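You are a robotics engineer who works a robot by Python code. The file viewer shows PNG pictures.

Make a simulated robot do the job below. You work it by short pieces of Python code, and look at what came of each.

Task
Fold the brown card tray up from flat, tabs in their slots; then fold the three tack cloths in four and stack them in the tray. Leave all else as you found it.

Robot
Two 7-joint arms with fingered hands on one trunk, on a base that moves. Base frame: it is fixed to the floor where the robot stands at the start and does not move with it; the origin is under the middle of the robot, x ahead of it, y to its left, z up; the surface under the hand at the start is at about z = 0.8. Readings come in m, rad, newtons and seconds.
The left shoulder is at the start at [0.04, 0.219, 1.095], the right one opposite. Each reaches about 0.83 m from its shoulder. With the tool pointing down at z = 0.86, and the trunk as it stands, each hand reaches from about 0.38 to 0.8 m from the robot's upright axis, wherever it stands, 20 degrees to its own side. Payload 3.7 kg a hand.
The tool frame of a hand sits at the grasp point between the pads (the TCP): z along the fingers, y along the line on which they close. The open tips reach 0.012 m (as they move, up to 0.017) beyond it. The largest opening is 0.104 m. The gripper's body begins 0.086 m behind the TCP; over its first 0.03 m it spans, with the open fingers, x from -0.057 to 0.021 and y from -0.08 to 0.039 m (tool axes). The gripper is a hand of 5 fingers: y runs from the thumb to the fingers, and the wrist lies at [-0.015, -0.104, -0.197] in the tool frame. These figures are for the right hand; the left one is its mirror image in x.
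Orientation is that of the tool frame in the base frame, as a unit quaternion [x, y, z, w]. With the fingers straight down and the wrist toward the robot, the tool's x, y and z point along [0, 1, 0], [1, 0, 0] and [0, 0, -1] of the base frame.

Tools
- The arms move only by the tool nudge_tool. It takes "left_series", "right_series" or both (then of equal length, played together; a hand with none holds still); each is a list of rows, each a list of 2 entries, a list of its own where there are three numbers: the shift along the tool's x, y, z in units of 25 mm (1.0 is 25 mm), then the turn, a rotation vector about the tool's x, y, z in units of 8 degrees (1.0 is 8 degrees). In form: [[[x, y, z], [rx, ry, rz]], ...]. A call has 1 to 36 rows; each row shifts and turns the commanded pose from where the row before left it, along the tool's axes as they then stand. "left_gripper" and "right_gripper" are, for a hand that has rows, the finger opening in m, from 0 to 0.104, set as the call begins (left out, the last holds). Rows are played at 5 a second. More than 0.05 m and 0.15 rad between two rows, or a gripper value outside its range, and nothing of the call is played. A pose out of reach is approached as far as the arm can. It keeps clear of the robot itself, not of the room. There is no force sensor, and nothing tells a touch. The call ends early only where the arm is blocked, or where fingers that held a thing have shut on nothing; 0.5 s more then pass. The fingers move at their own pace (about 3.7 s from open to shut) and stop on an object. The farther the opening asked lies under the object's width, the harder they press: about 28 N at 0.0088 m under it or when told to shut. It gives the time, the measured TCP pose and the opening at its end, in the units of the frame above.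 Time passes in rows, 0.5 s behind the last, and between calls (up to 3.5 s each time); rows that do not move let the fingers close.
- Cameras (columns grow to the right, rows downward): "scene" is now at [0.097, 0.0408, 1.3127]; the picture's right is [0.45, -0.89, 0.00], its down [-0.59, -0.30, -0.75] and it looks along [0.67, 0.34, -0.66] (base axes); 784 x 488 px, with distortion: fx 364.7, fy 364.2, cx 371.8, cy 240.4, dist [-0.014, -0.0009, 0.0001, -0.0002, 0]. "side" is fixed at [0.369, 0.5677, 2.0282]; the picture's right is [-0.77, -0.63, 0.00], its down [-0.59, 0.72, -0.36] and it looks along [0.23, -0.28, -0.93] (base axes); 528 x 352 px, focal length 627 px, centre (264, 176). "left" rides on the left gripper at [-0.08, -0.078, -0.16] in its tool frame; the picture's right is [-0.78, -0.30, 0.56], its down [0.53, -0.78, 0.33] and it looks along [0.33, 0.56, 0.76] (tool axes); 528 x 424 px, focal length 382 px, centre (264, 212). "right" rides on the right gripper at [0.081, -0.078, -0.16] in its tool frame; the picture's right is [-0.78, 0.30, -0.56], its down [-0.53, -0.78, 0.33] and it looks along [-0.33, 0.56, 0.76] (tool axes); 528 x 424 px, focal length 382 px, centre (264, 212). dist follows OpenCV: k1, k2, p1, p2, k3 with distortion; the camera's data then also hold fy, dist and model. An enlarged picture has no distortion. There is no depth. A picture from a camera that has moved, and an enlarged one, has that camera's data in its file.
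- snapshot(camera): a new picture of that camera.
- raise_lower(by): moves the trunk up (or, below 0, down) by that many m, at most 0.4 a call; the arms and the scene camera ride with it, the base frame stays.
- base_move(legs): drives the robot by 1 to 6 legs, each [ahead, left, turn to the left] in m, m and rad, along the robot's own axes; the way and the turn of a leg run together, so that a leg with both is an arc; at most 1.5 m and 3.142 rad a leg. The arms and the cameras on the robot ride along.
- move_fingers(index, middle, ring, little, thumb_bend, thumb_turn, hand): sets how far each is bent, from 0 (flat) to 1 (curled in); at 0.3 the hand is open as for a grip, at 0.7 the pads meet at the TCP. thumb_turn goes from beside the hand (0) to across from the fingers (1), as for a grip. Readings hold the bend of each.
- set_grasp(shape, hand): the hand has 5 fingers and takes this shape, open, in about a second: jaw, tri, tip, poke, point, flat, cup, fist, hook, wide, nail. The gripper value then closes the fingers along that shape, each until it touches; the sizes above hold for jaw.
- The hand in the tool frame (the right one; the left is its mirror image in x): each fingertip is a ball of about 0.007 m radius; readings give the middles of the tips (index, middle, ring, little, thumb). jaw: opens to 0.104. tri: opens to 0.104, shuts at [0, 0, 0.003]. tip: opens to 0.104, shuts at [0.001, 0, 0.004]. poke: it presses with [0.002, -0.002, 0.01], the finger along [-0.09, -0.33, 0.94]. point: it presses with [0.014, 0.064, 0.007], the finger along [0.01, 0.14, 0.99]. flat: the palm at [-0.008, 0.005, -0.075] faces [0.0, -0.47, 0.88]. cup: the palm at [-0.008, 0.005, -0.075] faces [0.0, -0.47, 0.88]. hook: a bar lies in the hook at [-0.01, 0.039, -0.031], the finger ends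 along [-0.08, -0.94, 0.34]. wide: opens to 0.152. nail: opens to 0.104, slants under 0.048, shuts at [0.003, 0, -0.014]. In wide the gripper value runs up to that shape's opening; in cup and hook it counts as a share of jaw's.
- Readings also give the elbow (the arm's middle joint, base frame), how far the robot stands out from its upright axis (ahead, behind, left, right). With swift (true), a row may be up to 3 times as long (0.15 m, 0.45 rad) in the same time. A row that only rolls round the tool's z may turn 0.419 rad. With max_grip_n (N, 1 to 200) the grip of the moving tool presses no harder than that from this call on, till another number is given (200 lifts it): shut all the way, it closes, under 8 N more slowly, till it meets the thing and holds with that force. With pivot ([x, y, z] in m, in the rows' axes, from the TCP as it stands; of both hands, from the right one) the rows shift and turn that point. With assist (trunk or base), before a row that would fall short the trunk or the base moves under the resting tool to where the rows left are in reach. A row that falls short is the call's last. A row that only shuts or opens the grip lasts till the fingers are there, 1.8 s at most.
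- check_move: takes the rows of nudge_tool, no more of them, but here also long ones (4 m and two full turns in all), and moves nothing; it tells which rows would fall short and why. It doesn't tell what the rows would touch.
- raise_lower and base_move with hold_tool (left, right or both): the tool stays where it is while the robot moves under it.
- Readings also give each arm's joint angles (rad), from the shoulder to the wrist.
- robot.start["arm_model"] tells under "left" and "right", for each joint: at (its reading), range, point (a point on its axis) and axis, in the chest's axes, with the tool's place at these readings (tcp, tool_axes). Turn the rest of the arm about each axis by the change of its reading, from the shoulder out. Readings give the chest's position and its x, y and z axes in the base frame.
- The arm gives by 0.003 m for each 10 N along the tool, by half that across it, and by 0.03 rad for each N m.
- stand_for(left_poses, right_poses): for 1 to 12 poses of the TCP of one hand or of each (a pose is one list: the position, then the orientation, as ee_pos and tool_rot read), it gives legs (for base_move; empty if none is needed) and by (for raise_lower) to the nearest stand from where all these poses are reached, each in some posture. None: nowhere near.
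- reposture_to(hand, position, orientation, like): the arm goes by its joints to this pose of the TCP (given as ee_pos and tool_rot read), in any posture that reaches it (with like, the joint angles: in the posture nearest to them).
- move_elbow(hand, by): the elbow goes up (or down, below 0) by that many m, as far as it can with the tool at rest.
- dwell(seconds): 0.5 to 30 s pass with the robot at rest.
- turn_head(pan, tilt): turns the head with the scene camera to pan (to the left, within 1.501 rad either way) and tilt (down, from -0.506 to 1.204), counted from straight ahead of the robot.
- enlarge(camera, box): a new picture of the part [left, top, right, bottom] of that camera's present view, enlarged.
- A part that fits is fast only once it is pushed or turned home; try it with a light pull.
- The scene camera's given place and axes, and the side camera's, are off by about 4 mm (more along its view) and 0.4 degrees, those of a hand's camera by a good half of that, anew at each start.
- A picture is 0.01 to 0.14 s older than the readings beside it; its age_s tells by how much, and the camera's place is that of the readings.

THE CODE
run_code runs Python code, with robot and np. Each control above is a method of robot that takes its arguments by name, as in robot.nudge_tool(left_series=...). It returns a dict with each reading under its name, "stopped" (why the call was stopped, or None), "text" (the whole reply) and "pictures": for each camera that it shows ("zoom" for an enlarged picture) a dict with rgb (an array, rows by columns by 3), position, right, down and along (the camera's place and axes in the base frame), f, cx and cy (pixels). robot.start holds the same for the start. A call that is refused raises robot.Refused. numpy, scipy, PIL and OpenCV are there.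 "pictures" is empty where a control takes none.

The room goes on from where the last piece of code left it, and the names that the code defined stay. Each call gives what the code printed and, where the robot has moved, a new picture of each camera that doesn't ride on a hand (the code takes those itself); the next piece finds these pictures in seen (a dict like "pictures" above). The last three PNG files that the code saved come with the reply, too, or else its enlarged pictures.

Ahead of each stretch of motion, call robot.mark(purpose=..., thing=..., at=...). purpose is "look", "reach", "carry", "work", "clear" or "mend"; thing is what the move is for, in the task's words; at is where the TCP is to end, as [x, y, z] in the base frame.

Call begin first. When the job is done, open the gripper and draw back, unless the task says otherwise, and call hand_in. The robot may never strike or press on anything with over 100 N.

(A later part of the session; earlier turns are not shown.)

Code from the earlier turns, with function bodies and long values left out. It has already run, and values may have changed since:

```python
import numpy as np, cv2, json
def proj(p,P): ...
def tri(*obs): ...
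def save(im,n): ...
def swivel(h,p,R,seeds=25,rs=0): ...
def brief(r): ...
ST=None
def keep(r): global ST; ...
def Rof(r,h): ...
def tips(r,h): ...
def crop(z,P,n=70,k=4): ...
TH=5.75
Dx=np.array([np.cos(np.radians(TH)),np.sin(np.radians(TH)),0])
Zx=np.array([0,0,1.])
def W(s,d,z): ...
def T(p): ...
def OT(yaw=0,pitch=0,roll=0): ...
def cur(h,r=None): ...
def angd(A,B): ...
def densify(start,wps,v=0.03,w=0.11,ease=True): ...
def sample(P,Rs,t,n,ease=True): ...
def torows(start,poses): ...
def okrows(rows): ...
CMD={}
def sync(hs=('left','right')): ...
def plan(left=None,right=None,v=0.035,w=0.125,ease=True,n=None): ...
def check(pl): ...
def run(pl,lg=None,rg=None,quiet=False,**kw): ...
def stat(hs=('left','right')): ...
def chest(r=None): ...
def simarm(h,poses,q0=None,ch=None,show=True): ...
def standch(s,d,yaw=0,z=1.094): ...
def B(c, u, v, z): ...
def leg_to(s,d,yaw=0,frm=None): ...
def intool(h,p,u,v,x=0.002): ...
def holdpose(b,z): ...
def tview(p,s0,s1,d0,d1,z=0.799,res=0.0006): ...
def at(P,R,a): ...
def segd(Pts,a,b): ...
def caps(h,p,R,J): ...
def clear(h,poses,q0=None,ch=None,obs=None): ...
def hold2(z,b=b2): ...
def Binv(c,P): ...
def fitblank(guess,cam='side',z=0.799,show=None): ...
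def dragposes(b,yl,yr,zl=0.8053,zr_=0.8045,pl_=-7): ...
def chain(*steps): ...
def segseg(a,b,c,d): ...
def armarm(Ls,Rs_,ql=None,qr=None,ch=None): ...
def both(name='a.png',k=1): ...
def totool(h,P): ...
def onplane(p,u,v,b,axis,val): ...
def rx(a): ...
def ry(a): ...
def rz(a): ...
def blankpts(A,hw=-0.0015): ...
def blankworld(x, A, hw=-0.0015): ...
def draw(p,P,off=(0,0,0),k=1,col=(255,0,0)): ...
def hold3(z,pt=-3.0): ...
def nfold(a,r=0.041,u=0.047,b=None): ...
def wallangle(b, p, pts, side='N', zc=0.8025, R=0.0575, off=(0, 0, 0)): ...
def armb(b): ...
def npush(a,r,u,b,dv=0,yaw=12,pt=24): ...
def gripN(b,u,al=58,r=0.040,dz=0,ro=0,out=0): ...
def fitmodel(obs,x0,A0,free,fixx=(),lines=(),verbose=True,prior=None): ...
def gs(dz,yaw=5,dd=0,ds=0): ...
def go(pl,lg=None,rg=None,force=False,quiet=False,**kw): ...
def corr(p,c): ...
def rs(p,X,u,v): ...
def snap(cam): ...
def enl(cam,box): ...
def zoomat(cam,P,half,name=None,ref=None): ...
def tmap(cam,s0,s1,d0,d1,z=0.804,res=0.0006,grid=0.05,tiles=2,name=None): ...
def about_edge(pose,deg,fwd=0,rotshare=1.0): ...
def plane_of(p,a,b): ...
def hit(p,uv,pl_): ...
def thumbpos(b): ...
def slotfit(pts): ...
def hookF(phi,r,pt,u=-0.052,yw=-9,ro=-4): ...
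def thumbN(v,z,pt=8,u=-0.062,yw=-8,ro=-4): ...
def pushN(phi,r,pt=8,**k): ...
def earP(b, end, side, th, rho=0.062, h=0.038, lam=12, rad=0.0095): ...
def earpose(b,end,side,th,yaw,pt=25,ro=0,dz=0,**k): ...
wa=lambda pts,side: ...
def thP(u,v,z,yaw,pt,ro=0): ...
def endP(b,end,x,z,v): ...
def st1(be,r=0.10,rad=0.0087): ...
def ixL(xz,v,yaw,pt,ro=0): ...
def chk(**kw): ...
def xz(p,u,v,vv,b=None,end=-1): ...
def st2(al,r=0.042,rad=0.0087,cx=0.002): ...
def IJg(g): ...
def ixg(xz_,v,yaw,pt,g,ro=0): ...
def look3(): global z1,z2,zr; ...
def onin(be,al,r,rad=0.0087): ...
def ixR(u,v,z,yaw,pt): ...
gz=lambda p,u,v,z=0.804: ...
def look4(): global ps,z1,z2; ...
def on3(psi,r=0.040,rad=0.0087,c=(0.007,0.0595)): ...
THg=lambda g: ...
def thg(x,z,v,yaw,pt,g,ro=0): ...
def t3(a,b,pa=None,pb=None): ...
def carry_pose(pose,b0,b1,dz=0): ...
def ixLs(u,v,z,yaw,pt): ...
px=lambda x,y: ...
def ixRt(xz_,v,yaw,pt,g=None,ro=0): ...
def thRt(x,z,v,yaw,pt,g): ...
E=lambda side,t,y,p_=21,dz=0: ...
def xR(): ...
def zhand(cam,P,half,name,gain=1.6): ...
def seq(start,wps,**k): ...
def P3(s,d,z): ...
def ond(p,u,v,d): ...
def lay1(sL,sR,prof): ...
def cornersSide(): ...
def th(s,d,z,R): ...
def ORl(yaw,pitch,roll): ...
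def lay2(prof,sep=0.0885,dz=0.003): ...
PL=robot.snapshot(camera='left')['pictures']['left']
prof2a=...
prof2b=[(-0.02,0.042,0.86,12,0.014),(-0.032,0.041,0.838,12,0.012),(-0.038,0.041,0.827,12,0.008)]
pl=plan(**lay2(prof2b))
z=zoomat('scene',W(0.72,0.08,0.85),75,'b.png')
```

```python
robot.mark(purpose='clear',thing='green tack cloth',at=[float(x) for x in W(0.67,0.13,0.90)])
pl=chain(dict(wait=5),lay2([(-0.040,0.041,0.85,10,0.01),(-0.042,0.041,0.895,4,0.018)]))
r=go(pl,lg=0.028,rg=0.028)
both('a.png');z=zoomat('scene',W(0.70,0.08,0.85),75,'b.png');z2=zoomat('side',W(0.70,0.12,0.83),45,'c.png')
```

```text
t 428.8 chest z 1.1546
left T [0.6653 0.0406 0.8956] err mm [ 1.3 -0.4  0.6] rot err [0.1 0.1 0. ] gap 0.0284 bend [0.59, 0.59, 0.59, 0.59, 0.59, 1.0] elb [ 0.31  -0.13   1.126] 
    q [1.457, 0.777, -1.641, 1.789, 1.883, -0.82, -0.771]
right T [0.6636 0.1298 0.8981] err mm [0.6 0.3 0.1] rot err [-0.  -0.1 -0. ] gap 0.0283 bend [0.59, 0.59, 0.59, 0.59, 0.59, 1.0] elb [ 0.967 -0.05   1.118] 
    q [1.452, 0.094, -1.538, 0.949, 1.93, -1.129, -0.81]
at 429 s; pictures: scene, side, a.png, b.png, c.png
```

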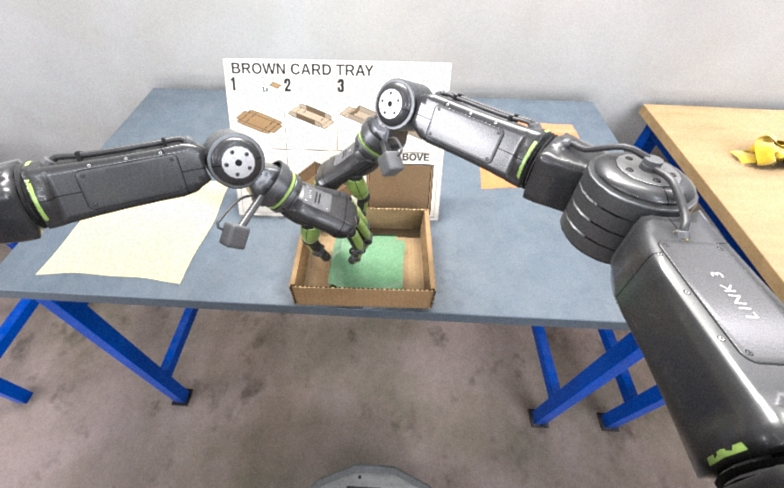

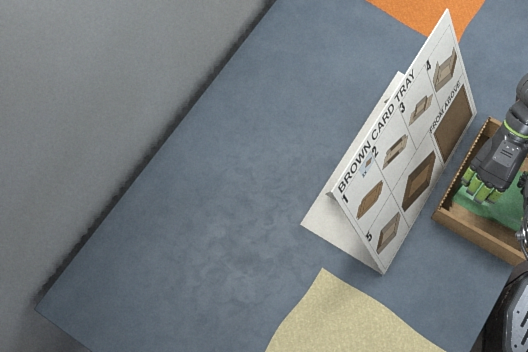

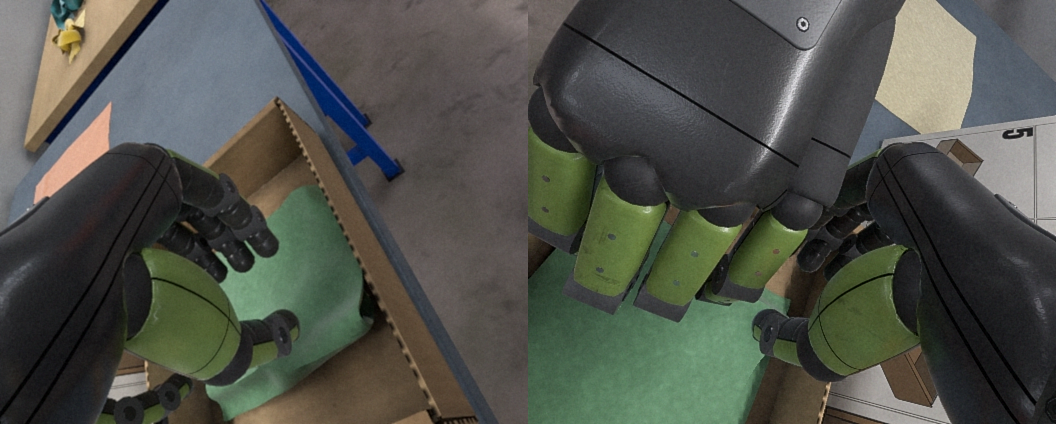

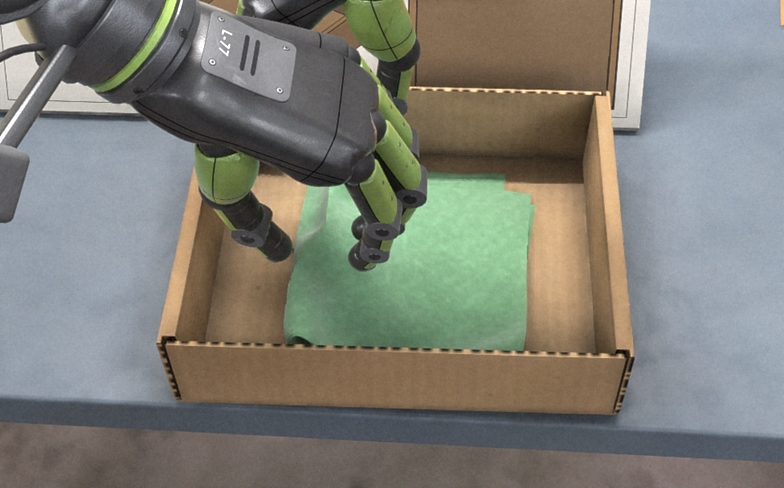

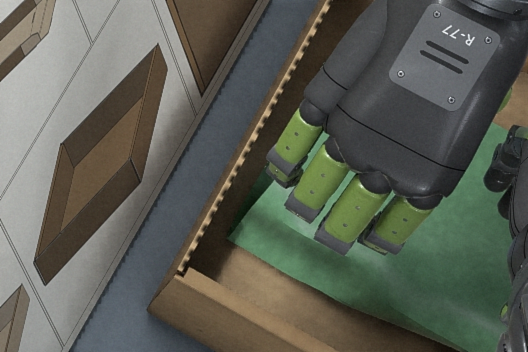

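```python
a=tmap('scene',0.0,0.45,-0.03,0.42,z=0.802,res=0.0006,name='a.png')
b=tmap('side',0.0,0.45,-0.03,0.42,z=0.802,res=0.0006,name='b.png')
c=tmap('scene',0.55,0.87,-0.03,0.25,z=0.808,res=0.0005,name='c.png')
```

```text
at 429 s; pictures: a.png, b.png, c.png
```

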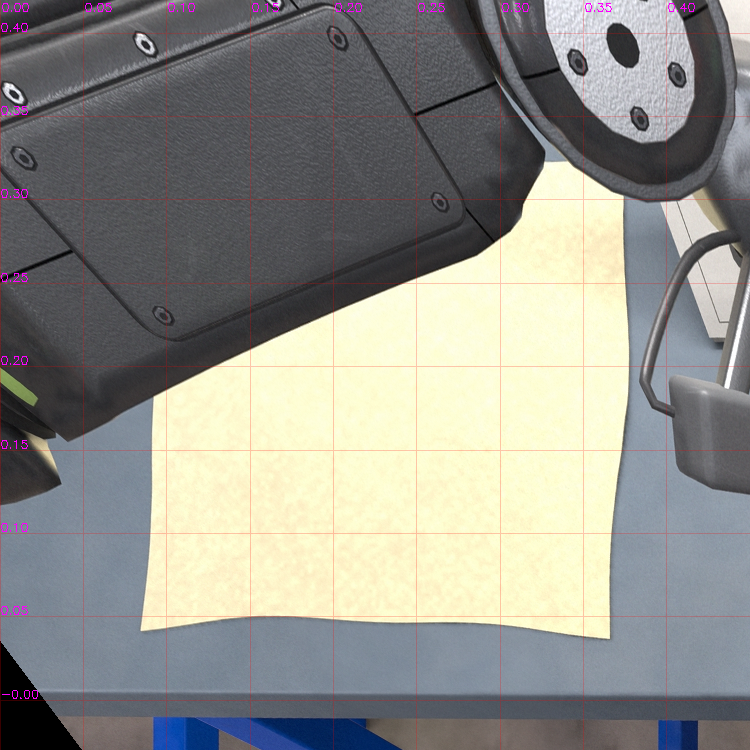

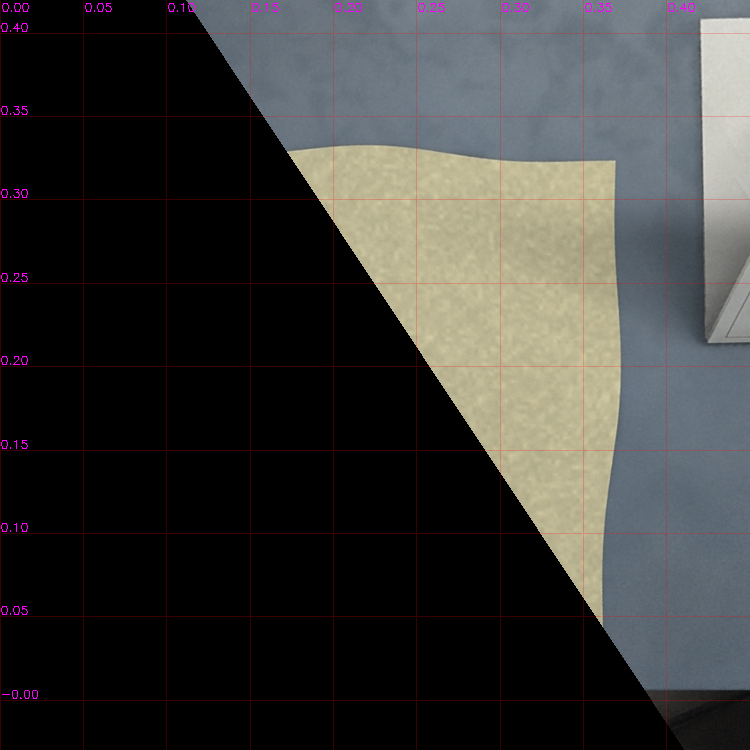

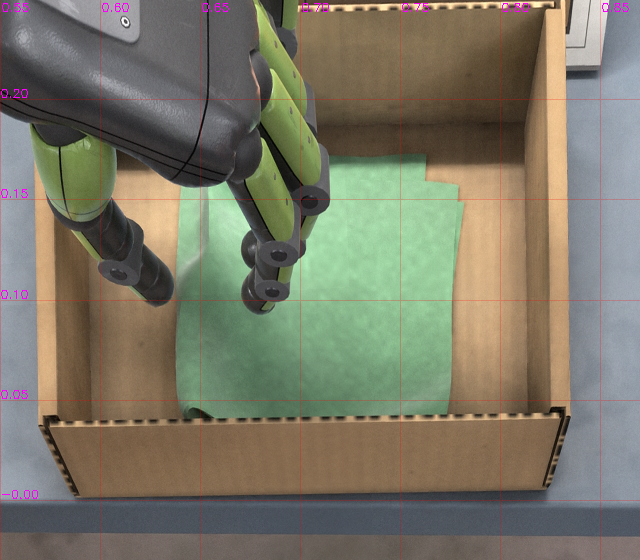

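```python
leg=leg_to(0.234,-0.402,0);print(leg)
robot.mark(purpose='reach',thing='yellow tack cloth',at=[float(x) for x in W(0.16,0.133,0.898)])
r=keep(robot.base_move(legs=[leg]));sync();print(r['stopped'],T(np.r_[ST['robot x, y, heading'][:2],0]),np.degrees(ST['robot x, y, heading'][2])-TH);stat()
a=tmap('scene',0.0,0.45,-0.03,0.42,z=0.802,res=0.0006,name='a.png')
c=tmap('scene',0.55,0.87,-0.03,0.25,z=0.808,res=0.0005,name='c.png');z2=zoomat('side',W(0.70,0.10,0.83),50,'b.png')
```

```text
[0.005147956415974442, 0.5029707507588179, -0.006643568010326048]
None [ 0.2368 -0.4037  0.    ] -0.1923093872310142
t 432.4 chest z 1.1546
left T [0.1625 0.0466 0.8955] err mm [0. 0. 0.] rot err [0. 0. 0.] gap 0.0284 bend [0.59, 0.59, 0.59, 0.59, 0.59, 1.0] elb [-0.193 -0.121  1.126] 
    q [1.457, 0.778, -1.641, 1.789, 1.883, -0.82, -0.771]
right T [0.1612 0.1357 0.8977] err mm [0. 0. 0.] rot err [0. 0. 0.] gap 0.0283 bend [0.59, 0.59, 0.59, 0.59, 0.59, 1.0] elb [ 0.464 -0.047  1.118] 
    q [1.452, 0.093, -1.538, 0.948, 1.93, -1.129, -0.812]
at 432 s; pictures: scene, side, a.png, c.png, b.png
```

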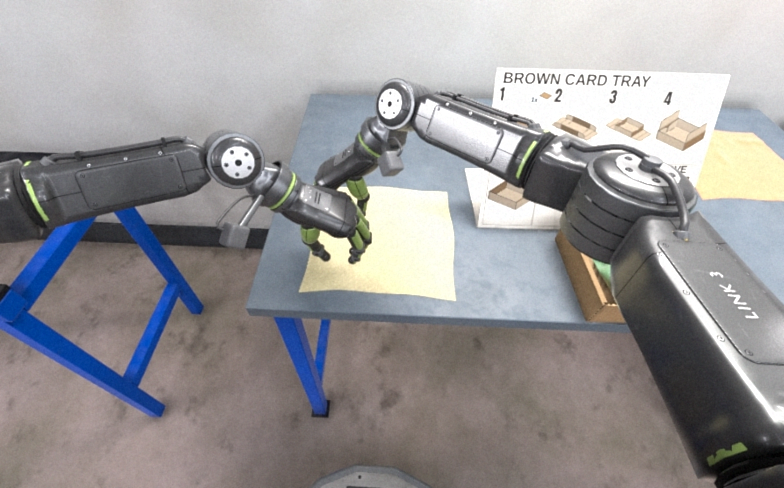

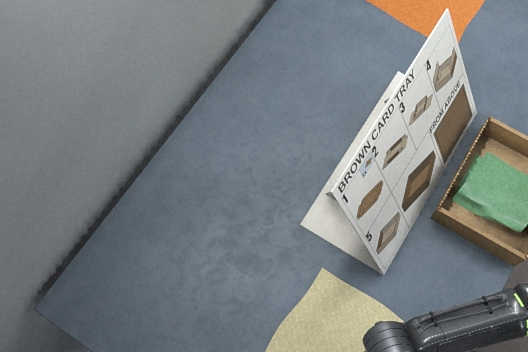

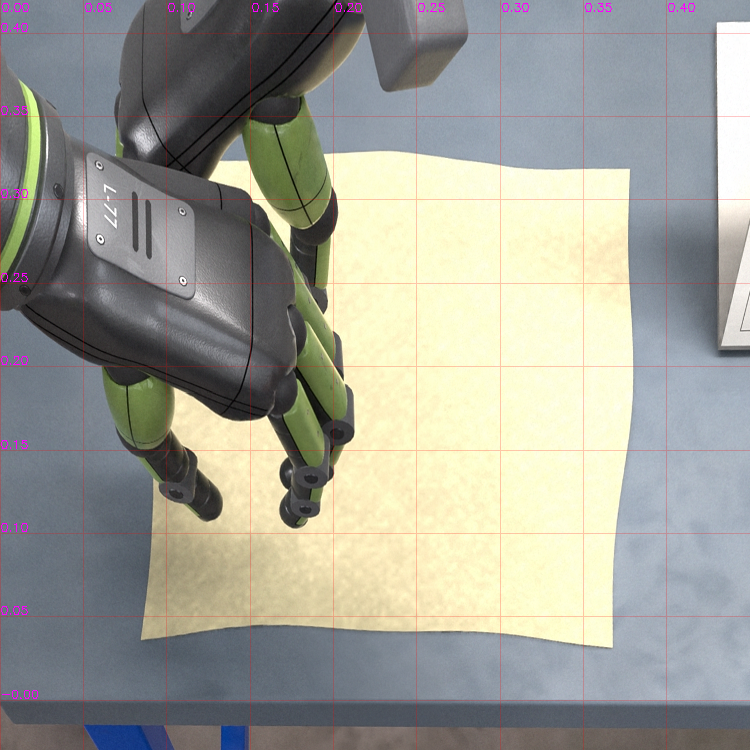

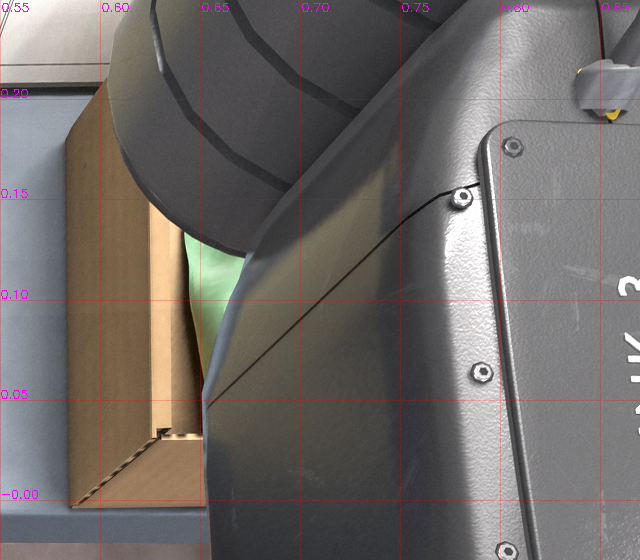

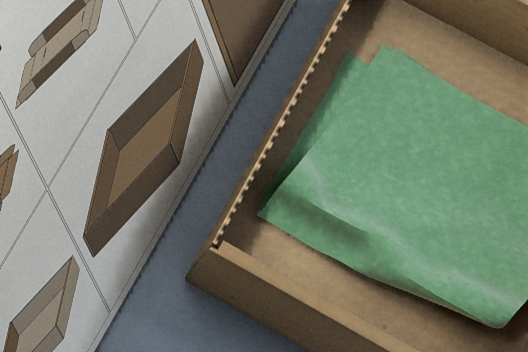

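```python
GL=np.array([0.128,0.181]);GR=np.array([0.348,0.1765])
RL=OT(-7,0.6);RR=OT(7,0.9)
pl=plan(left=[(W(0.135,0.06,0.885),OT(-72,2,2)),(W(0.12,0.13,0.862),OT(-38,0)),(W(*GL,0.832),RL)],
        right=[(W(0.225,0.15,0.888),OT(75,0,2)),(W(0.31,0.17,0.862),OT(40,0)),(W(*GR,0.833),RR)],v=0.03,w=0.125)
print(len(pl['left']));armarm(pl['left'],pl['right']);clear('right',pl['right'])
robot.mark(purpose='reach',thing='yellow tack cloth',at=[float(x) for x in W(*GR,0.81)])
r=go(pl,lg=0.045,rg=0.045)
a=tmap('left',0.03,0.43,-0.02,0.38,z=0.802,res=0.0008,tiles=1);b=tmap('right',0.03,0.43,-0.02,0.38,z=0.802,res=0.0008,tiles=1);save(np.hstack([a,b]),'b.png')
a=tmap('scene',0.0,0.45,-0.03,0.42,z=0.802,res=0.0006,name='a.png')
for h in ('left','right'): print(np.array([T(x) for x in tips(ST,h)]).round(4))
```

```text
13
arm-arm [(('fing', 'fing'), (0.016, 1)), (('palm', 'palm'), (0.022, 0)), (('fing', 'palm'), (0.022, 1)), (('palm', 'fing'), (0.026, 0))]
right board clearance {'upper': 0.325, 'fore': 0.177, 'wrist': 0.15, 'palm': 0.06, 'fing': 0.024, 'cam': 0.212} lowest elbow 1.11 max err 0.0000 limit margin 0.53
t 436.2 chest z 1.1538
left T [0.1281 0.1814 0.8318] err mm [ 0.1  0.4 -0.2] rot err [0.1 0.2 0.1] gap 0.0438 bend [0.53, 0.53, 0.53, 0.53, 0.54, 1.0] elb [-0.134 -0.084  1.105] 
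    q [1.403, 0.553, -1.73, 1.566, 0.805, -0.99, 1.182]
right T [0.3485 0.1761 0.8329] err mm [ 0.5 -0.4 -0.1] rot err [ 0.2 -0.1  0. ] gap 0.0443 bend [0.53, 0.53, 0.53, 0.53, 0.53, 1.0] elb [ 0.611 -0.09   1.111] 
    q [1.426, 0.581, -1.768, 1.604, 0.791, -0.965, 1.213]
[[0.1374 0.2101 0.8286]
 [0.1204 0.2121 0.8275]
 [0.1038 0.2137 0.8322]
 [0.0887 0.2188 0.8443]
 [0.1246 0.1521 0.8285]]
[[0.3386 0.2051 0.8301]
 [0.3559 0.2057 0.8287]
 [0.3728 0.2097 0.8336]
 [0.3879 0.2122 0.8451]
 [0.351  0.1462 0.8297]]
at 436 s; pictures: scene, side, b.png, a.png
```

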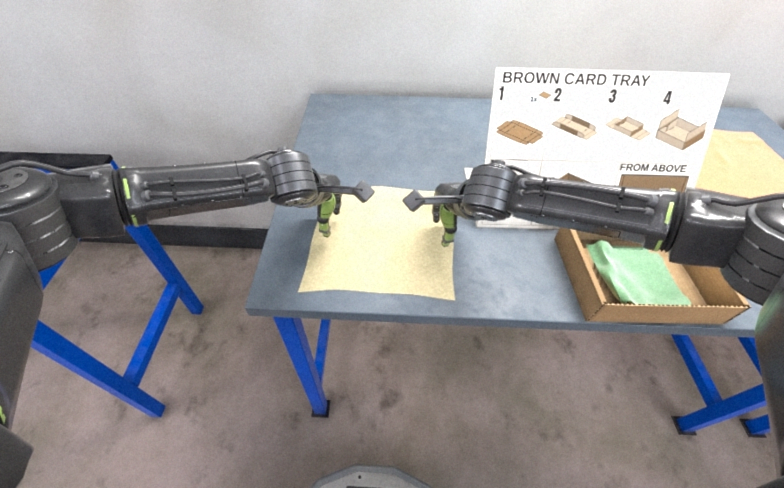

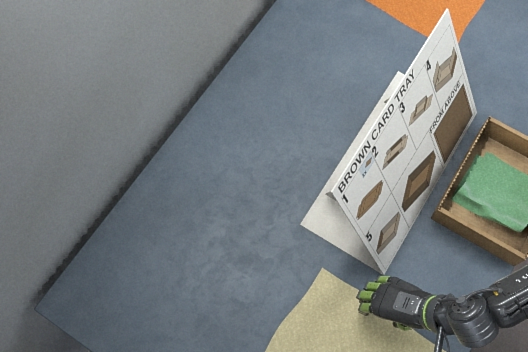

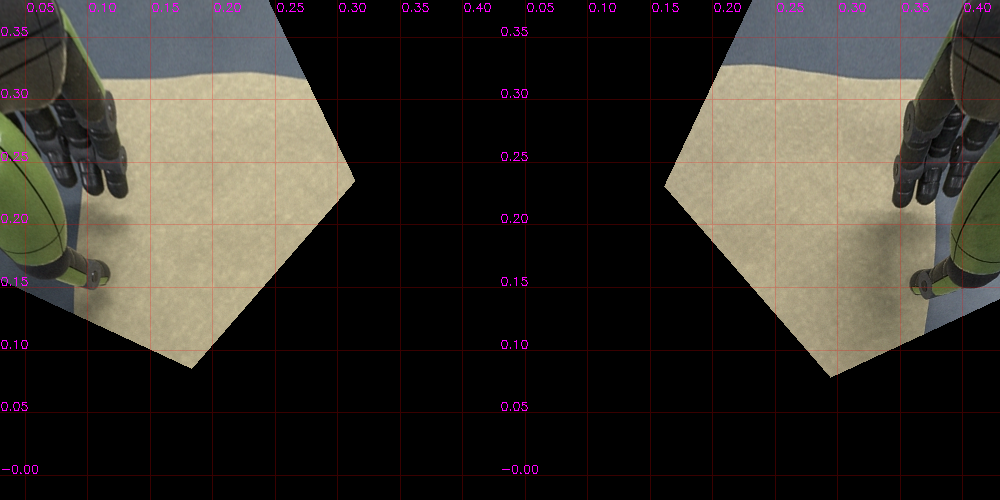

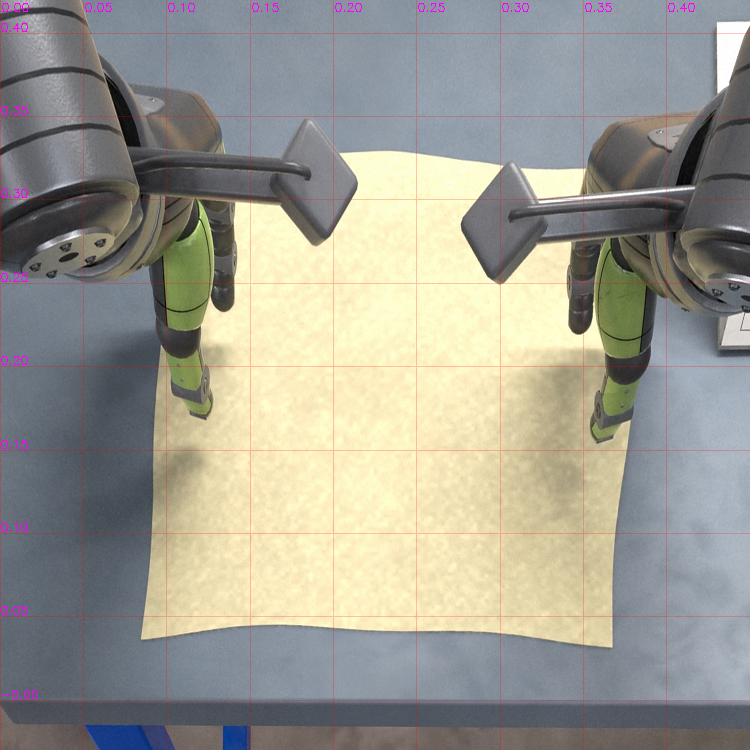

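```python
def tipview(h,dz,half=16):
    t=tips(ST,h)+Zx*dz;c=(t[0]+t[4])/2
    z=zoomat('scene',c,half+6,None);im=np.ascontiguousarray(z['rgb']).copy()
    for i in (0,4):
        u,v=proj(z,t[i])[0];dist=(t[i]-z['position'])@z['along'];rad=0.007*z['f']/dist
        cv2.circle(im,(int(u),int(v)),int(rad),(255,0,0),1)
    print(h,'px per mm',z['f']/dist/1000)
    return im[:,190:600]
save(np.hstack([tipview('left',0.0006),tipview('right',-0.001)]),'a.png')
```

```text
left px per mm 5.658537061476672
right px per mm 5.734100699803098
at 436 s; pictures: a.png
```

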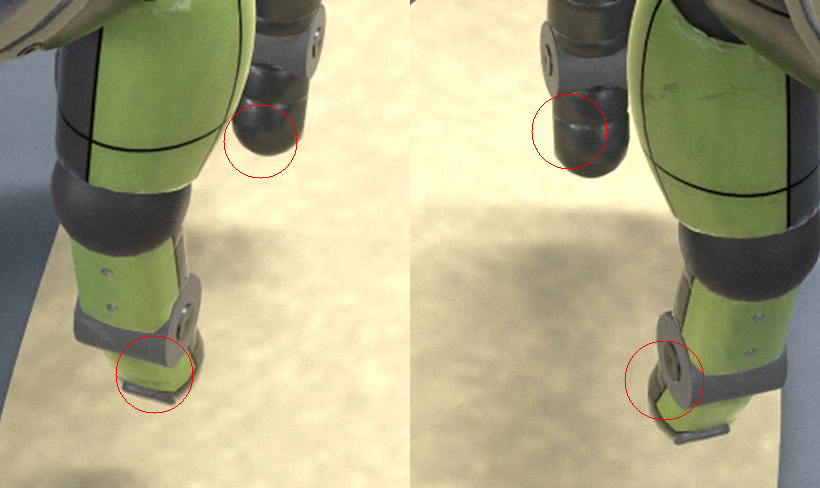

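```python
GL=np.array([0.126,0.1785]);GR=np.array([0.3455,0.1797])
pl=plan(left=[(W(*GL,0.8083),RL)],right=[(W(*GR,0.8100),RR)],v=0.008)
r=go(pl)
for h in ('left','right'): print(np.array([T(x) for x in tips(ST,h)]).round(4))
```

```text
t 437.5 chest z 1.1543
left T [0.1262 0.1786 0.8114] err mm [0.2 0.1 3.1] rot err [-0.1  0.2 -0. ] gap 0.044 bend [0.53, 0.53, 0.53, 0.53, 0.53, 1.0] elb [-0.133 -0.086  1.093] 
    q [1.36, 0.55, -1.737, 1.543, 0.763, -0.958, 1.197]
right T [0.3453 0.1796 0.8137] err mm [-0.2 -0.1  3.7] rot err [0.2 0.1 0. ] gap 0.0451 bend [0.53, 0.53, 0.53, 0.53, 0.53, 1.0] elb [ 0.603 -0.086  1.103] 
    q [1.4, 0.548, -1.791, 1.545, 0.775, -0.925, 1.223]
[[0.1356 0.2072 0.8082]
 [0.1187 0.2093 0.8071]
 [0.102  0.211  0.8118]
 [0.0869 0.2161 0.8238]
 [0.1226 0.1493 0.8081]]
[[0.3354 0.2087 0.8108]
 [0.3528 0.2092 0.8094]
 [0.3696 0.2132 0.8142]
 [0.3848 0.2158 0.8257]
 [0.3496 0.149  0.8107]]
at 437 s; pictures: scene, side
```

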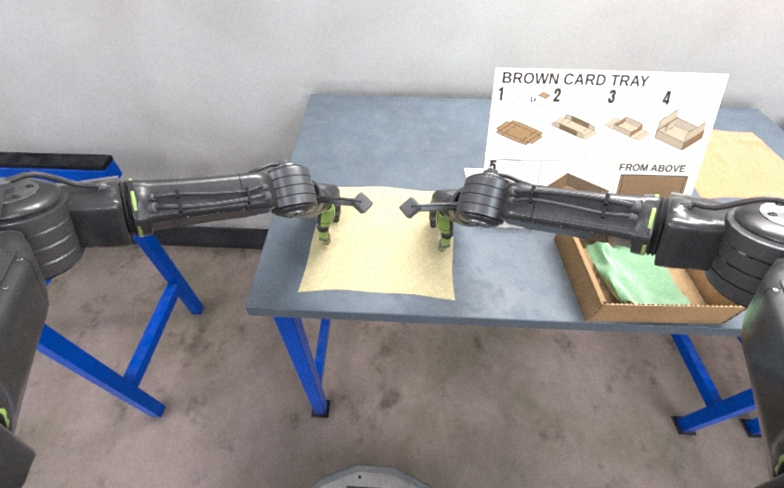

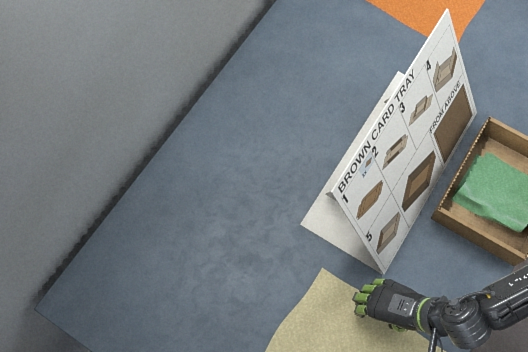

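```python
def closeadv(adv=(0.002,0.0028,0.0028,0.0028,0.0028,0.0028,0.0028,0.0028,0.0022,0.0,0.0)):
    c=np.cumsum(adv)
    return {h:[(CMD[h][0]+Dx*x,CMD[h][1]) for x in c] for h in ('left','right')}
robot.mark(purpose='work',thing='yellow tack cloth',at=[float(x) for x in W(0.3455,0.2035,0.81)])
r=go(closeadv(),lg=0,rg=0)
for h in ('left','right'): print(np.array([T(x) for x in tips(ST,h)]).round(4))
a=tmap('left',0.03,0.43,-0.02,0.38,z=0.802,res=0.0008,tiles=1);b=tmap('right',0.03,0.43,-0.02,0.38,z=0.802,res=0.0008,tiles=1);save(np.hstack([a,b]),'b.png')
a=tmap('scene',0.0,0.45,-0.03,0.42,z=0.802,res=0.0006,name='a.png');both('c.png')
```

```text
t 440.2 chest z 1.1542
left T [0.1269 0.2031 0.8125] err mm [0.9 0.8 4.2] rot err [-0.2  0.1 -0. ] gap 0.0 bend [0.71, 0.73, 0.72, 0.72, 0.63, 1.0] elb [-0.121 -0.079  1.092] 
    q [1.361, 0.504, -1.723, 1.426, 0.813, -0.918, 1.121]
right T [0.3457 0.2036 0.8133] err mm [0.2 0.1 3.3] rot err [ 0.2 -0.1  0.1] gap 0.0 bend [0.72, 0.71, 0.72, 0.72, 0.62, 1.0] elb [ 0.59  -0.081  1.101] 
    q [1.396, 0.504, -1.778, 1.429, 0.822, -0.881, 1.148]
[[0.1319 0.2001 0.8104]
 [0.1167 0.201  0.8103]
 [0.0997 0.2071 0.8128]
 [0.0846 0.2093 0.8253]
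 [0.1255 0.1893 0.8109]]
[[0.3393 0.2011 0.8105]
 [0.357  0.2057 0.8091]
 [0.3738 0.2074 0.8131]
 [0.3879 0.2098 0.8257]
 [0.3466 0.1888 0.8118]]
at 440 s; pictures: scene, side, b.png, a.png, c.png
```

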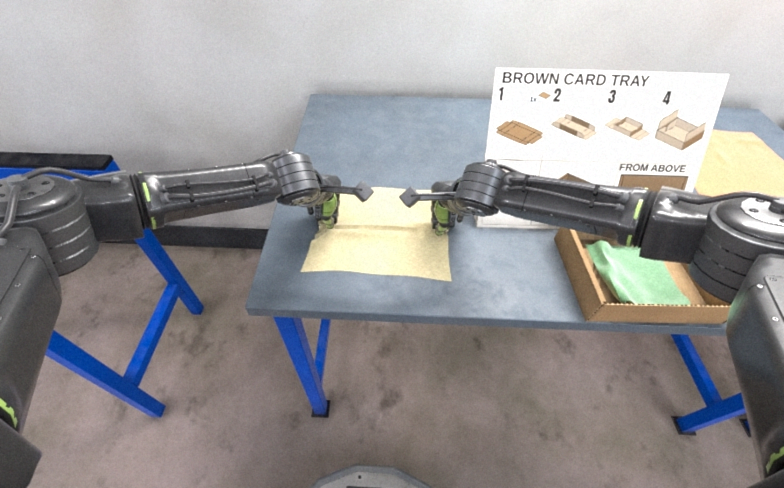

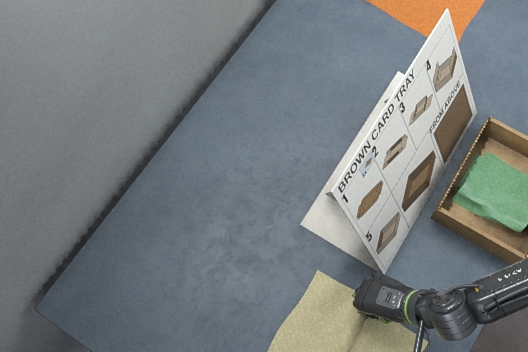

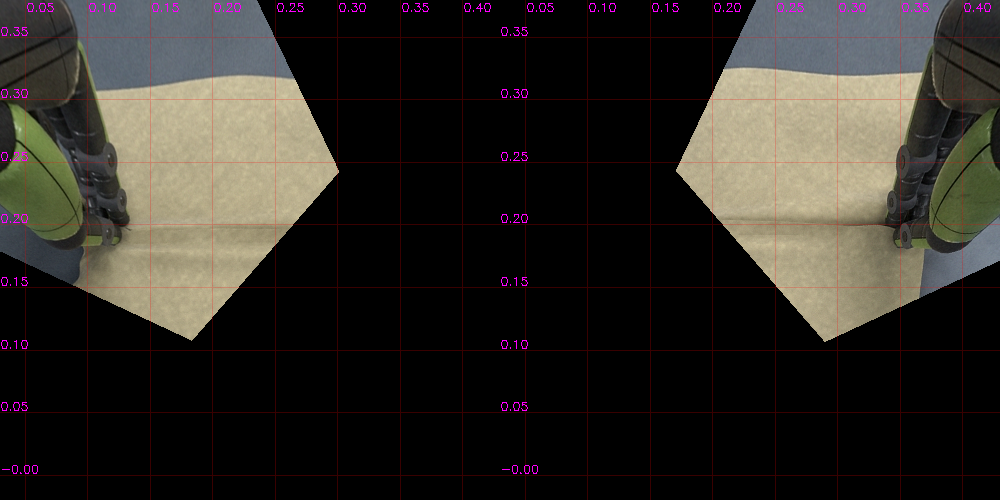

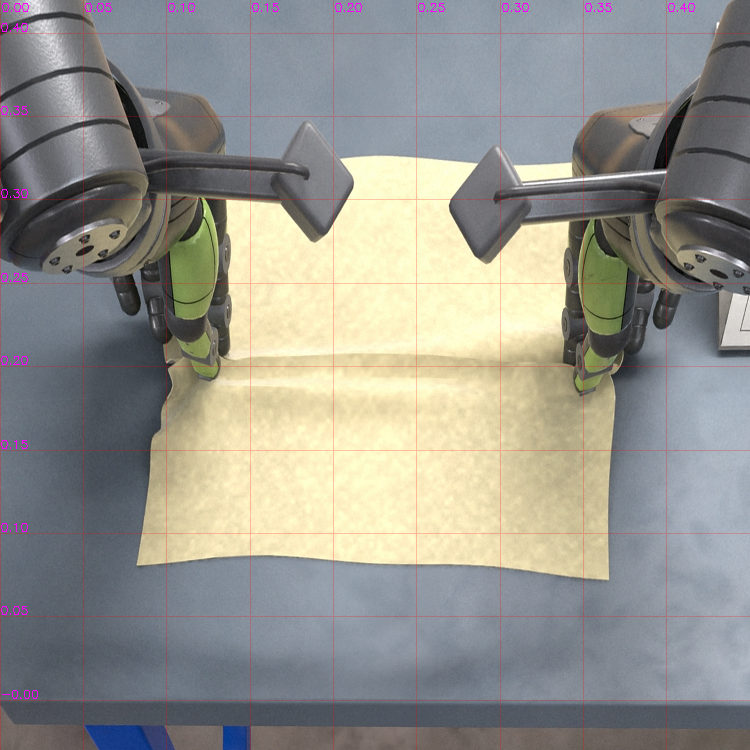

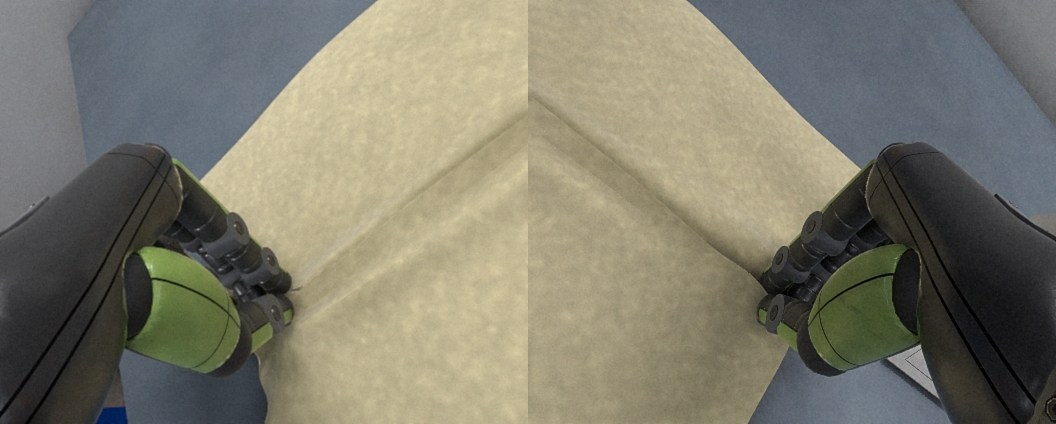

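```python
sL,sR=0.126,0.3465
pl=plan(left=[(W(sL,0.204,0.84),RL,0.012),(W(sL,0.225,0.91),OT(-7,5)),(W(sL,0.245,0.958),OT(-7,12))],right=[(W(sR,0.205,0.842),RR,0.012),(W(sR,0.23,0.912),OT(7,5)),(W(sR,0.252,0.96),OT(7,12))],v=0.022)
clear('right',pl['right'])
robot.mark(purpose='work',thing='yellow tack cloth',at=[float(x) for x in W(sR,0.055,0.825)])
r=go(pl)
both('a.png');z=zoomat('scene',W(0.236,0.245,0.89),70,'b.png')
```

```text
right board clearance {'upper': 0.346, 'fore': 0.167, 'wrist': 0.118, 'palm': 0.035, 'fing': 0.017, 'cam': 0.181} lowest elbow 1.10 max err 0.0000 limit margin 0.79
t 442.7 chest z 1.1577
left T [0.1267 0.2461 0.9581] err mm [0.7 1.1 0.1] rot err [0.4 0.1 0.1] gap 0.0 bend [0.71, 0.73, 0.72, 0.72, 0.64, 1.0] elb [-0.134 -0.079  1.154] 
    q [1.56, 0.553, -1.641, 1.518, 0.82, -0.995, 1.103]
right T [0.3474 0.2524 0.9602] err mm [0.9 0.4 0.2] rot err [-0.3  0.1 -0. ] gap 0.0 bend [0.71, 0.72, 0.72, 0.72, 0.66, 1.0] elb [ 0.601 -0.081  1.163] 
    q [1.597, 0.545, -1.689, 1.482, 0.864, -0.948, 1.089]
at 444 s; pictures: scene, side, a.png, b.png
```

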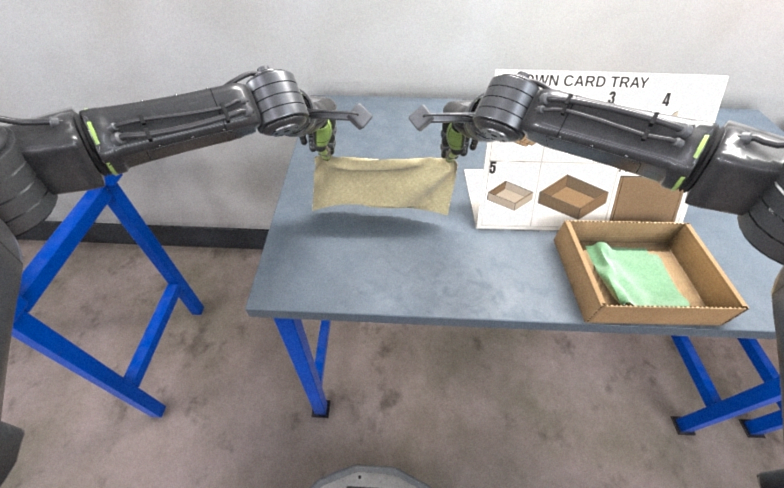

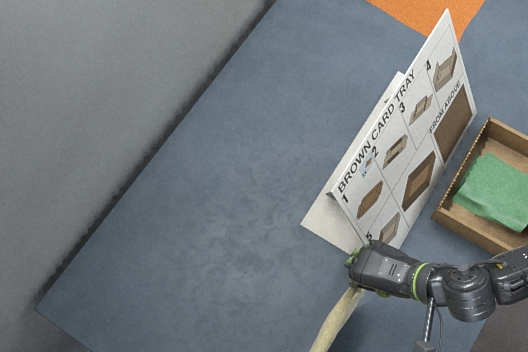

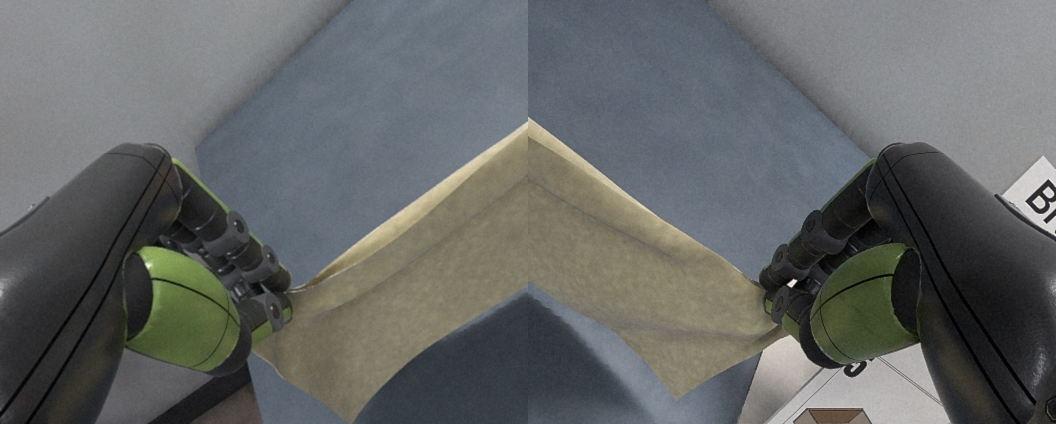

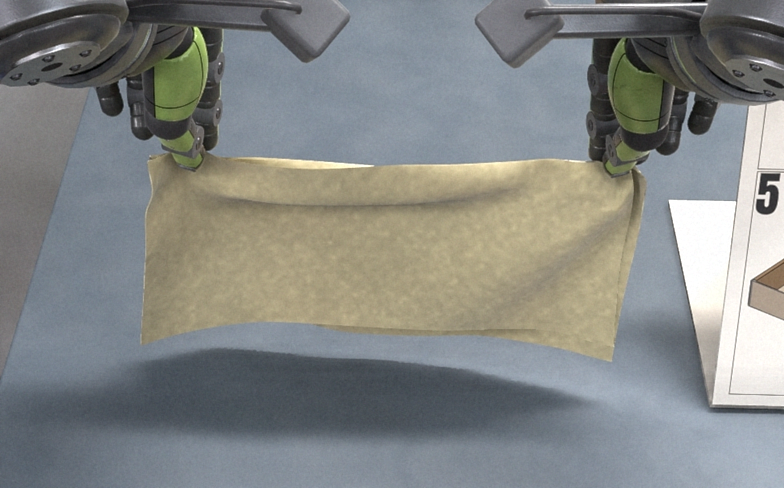

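```python
def lay1(sL,sR,prof,ddR=0.007,dzR=0.002):
    return dict(left=[(W(sL,d,z),OT(-7,p),v) for d,z,p,v in prof],right=[(W(sR,d+ddR,z+dzR),OT(7,p),v) for d,z,p,v in prof])
prof=[(0.222,0.923,24,0.02),(0.16,0.888,30,0.02),(0.11,0.858,30,0.018),(0.072,0.834,30,0.015),(0.052,0.823,30,0.012)]
pl=plan(**lay1(sL,sR,prof));clear('right',pl['right'])
r=go(pl)
both('a.png');a=tmap('scene',0.0,0.45,-0.05,0.30,z=0.803,res=0.0006,name='b.png')
```

```text
right board clearance {'upper': 0.371, 'fore': 0.217, 'wrist': 0.165, 'palm': 0.072, 'fing': 0.029, 'cam': 0.227} lowest elbow 1.04 max err 0.0001 limit margin 0.35
t 447.1 chest z 1.1545
left T [0.1258 0.0524 0.8242] err mm [-0.2  0.4  1.2] rot err [ 0.  -0.1  0.2] gap 0.0 bend [0.71, 0.73, 0.72, 0.72, 0.64, 1.0] elb [-0.192 -0.155  1.028] 
    q [1.037, 0.771, -1.82, 2.182, -0.332, -1.353, 1.752]
right T [0.3469 0.0592 0.8261] err mm [0.4 0.2 1.1] rot err [-0.1  0.1  0. ] gap 0.0 bend [0.71, 0.72, 0.72, 0.72, 0.66, 1.0] elb [ 0.662 -0.154  1.037] 
    q [1.08, 0.777, -1.847, 2.169, -0.307, -1.323, 1.766]
at 447 s; pictures: scene, side, a.png, b.png
```

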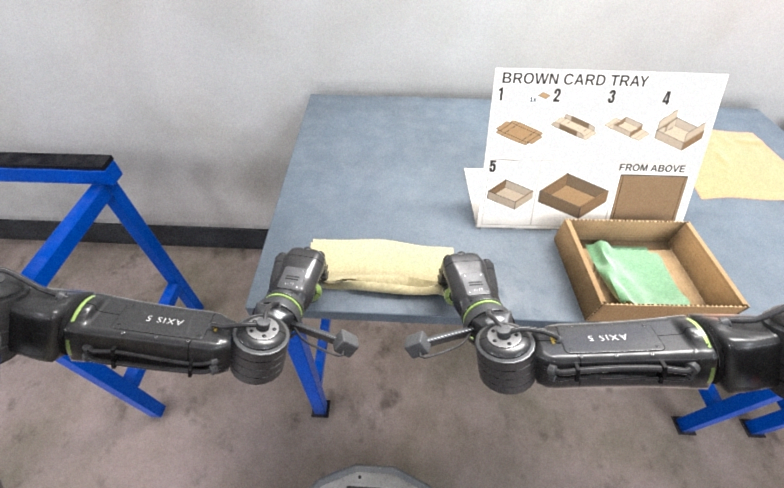

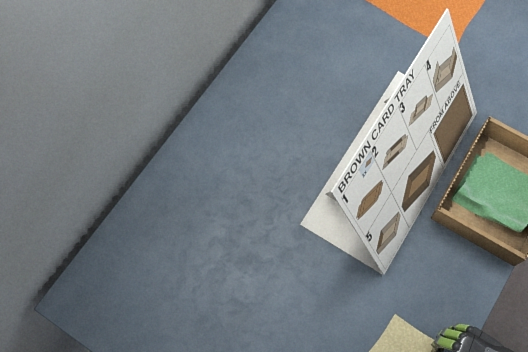

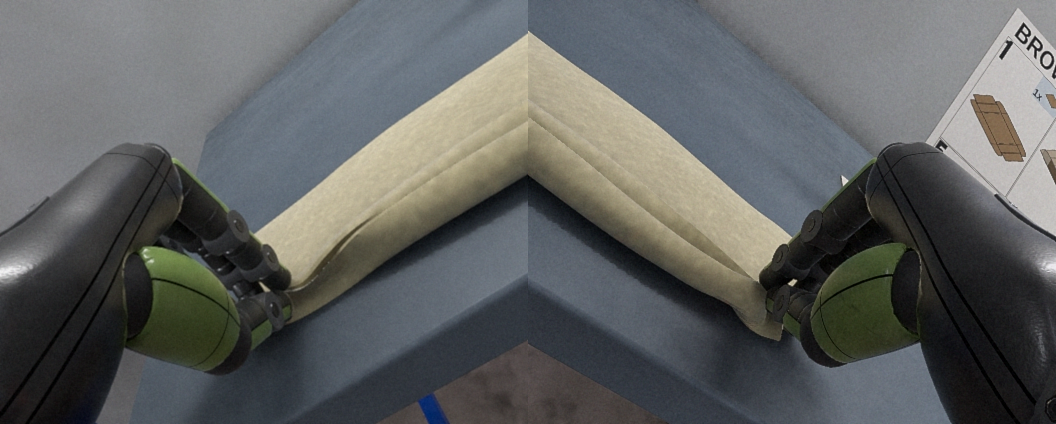

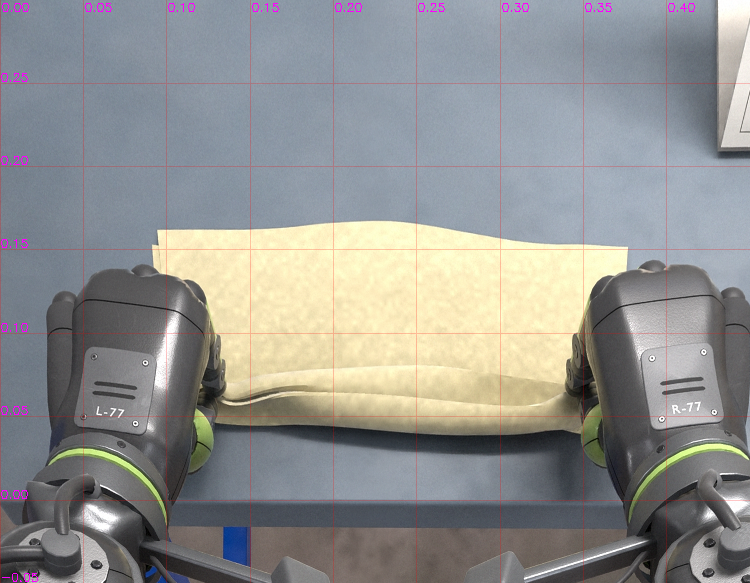

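```python
pl=chain(dict(wait=3),lay1(sL,sR,[(0.04,0.832,28,0.007),(0.025,0.852,18,0.012)]))
robot.mark(purpose='clear',thing='yellow tack cloth',at=[float(x) for x in W(sR,0.032,0.854)])
r=go(pl,lg=0.045,rg=0.045)
both('a.png');a=tmap('scene',0.0,0.45,-0.05,0.30,z=0.803,res=0.0006,name='b.png');z=zoomat('scene',W(0.236,0.08,0.81),55,'c.png')
```

```text
t 450.1 chest z 1.1551
left T [0.1262 0.0251 0.853 ] err mm [0.2 0.1 1. ] rot err [-0.   0.  -0.1] gap 0.0456 bend [0.53, 0.53, 0.53, 0.53, 0.52, 1.0] elb [-0.198 -0.144  1.058] 
    q [1.161, 0.796, -1.751, 2.323, 0.061, -1.414, 1.623]
right T [0.347  0.0313 0.8549] err mm [ 0.5 -0.7  0.9] rot err [ 0.1  0.  -0.1] gap 0.0445 bend [0.52, 0.53, 0.53, 0.53, 0.53, 1.0] elb [ 0.669 -0.147  1.066] 
    q [1.19, 0.808, -1.761, 2.307, 0.082, -1.375, 1.625]
at 450 s; pictures: scene, side, a.png, b.png, c.png
```

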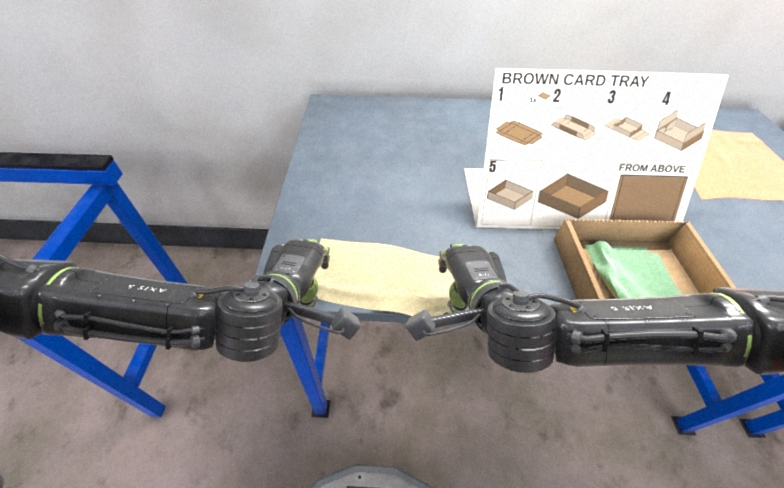

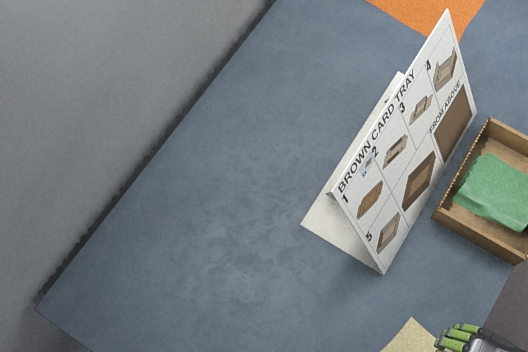

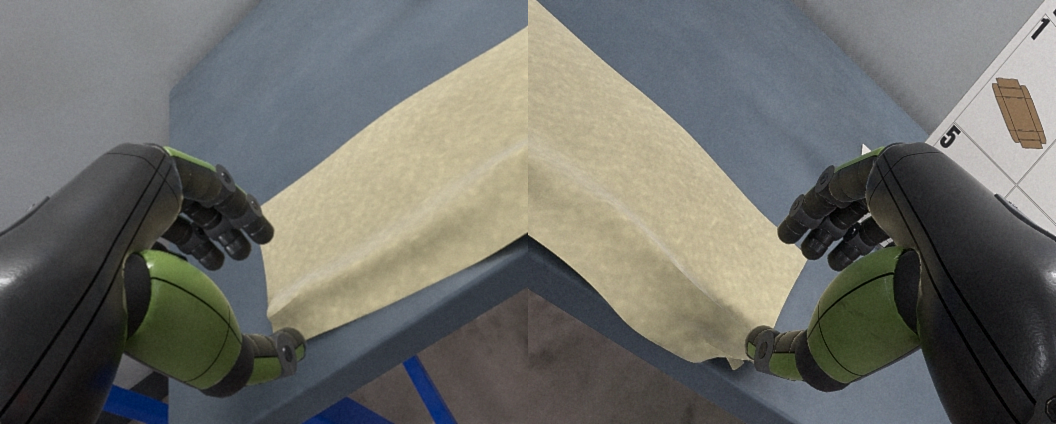

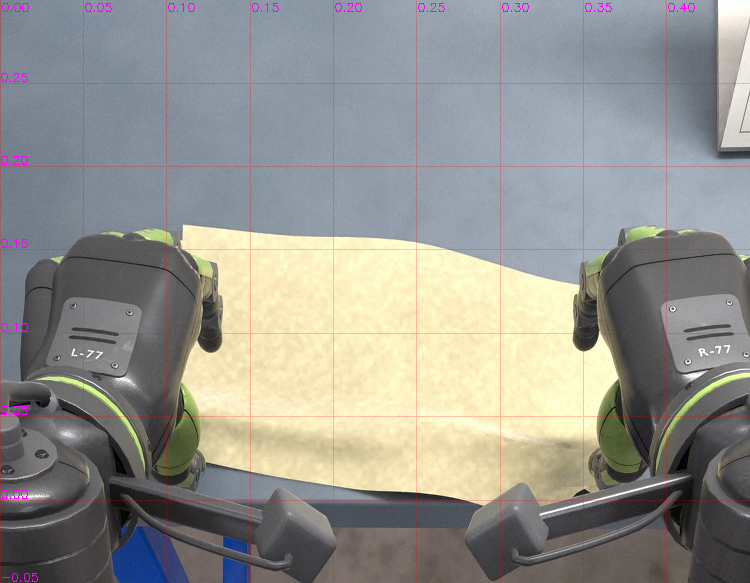

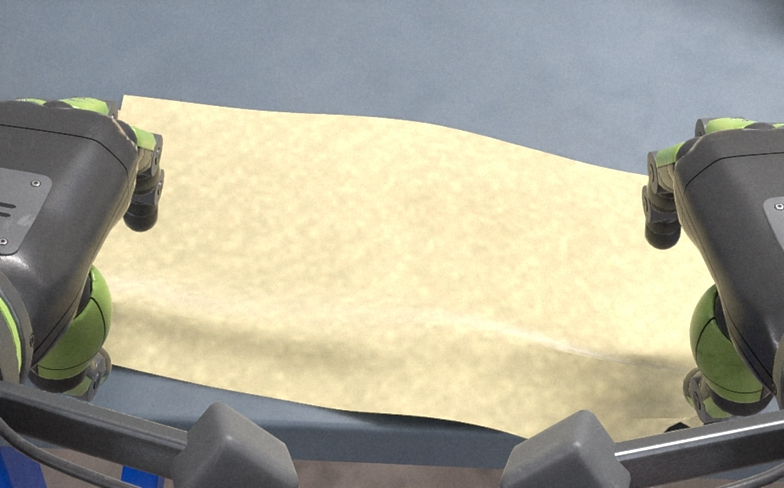

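```python
tR=tips(ST,'right')[4];tL=tips(ST,'left')[4];print(T(tR),T(tL))
a=zhand('left',tL,60,None)['rgb'];b=zhand('right',tR,60,None)['rgb'];save(np.clip(np.hstack([a,b])*1.7,0,255).astype('uint8'),'a.png')
z=zoomat('scene',tR,25,'b.png');z=zoomat('side',W(0.36,0.08,0.81),35,'c.png')
```

```text
[0.3496 0.0032 0.8426] [ 0.1231 -0.0031  0.8403]
at 450 s; pictures: a.png, b.png, c.png
```

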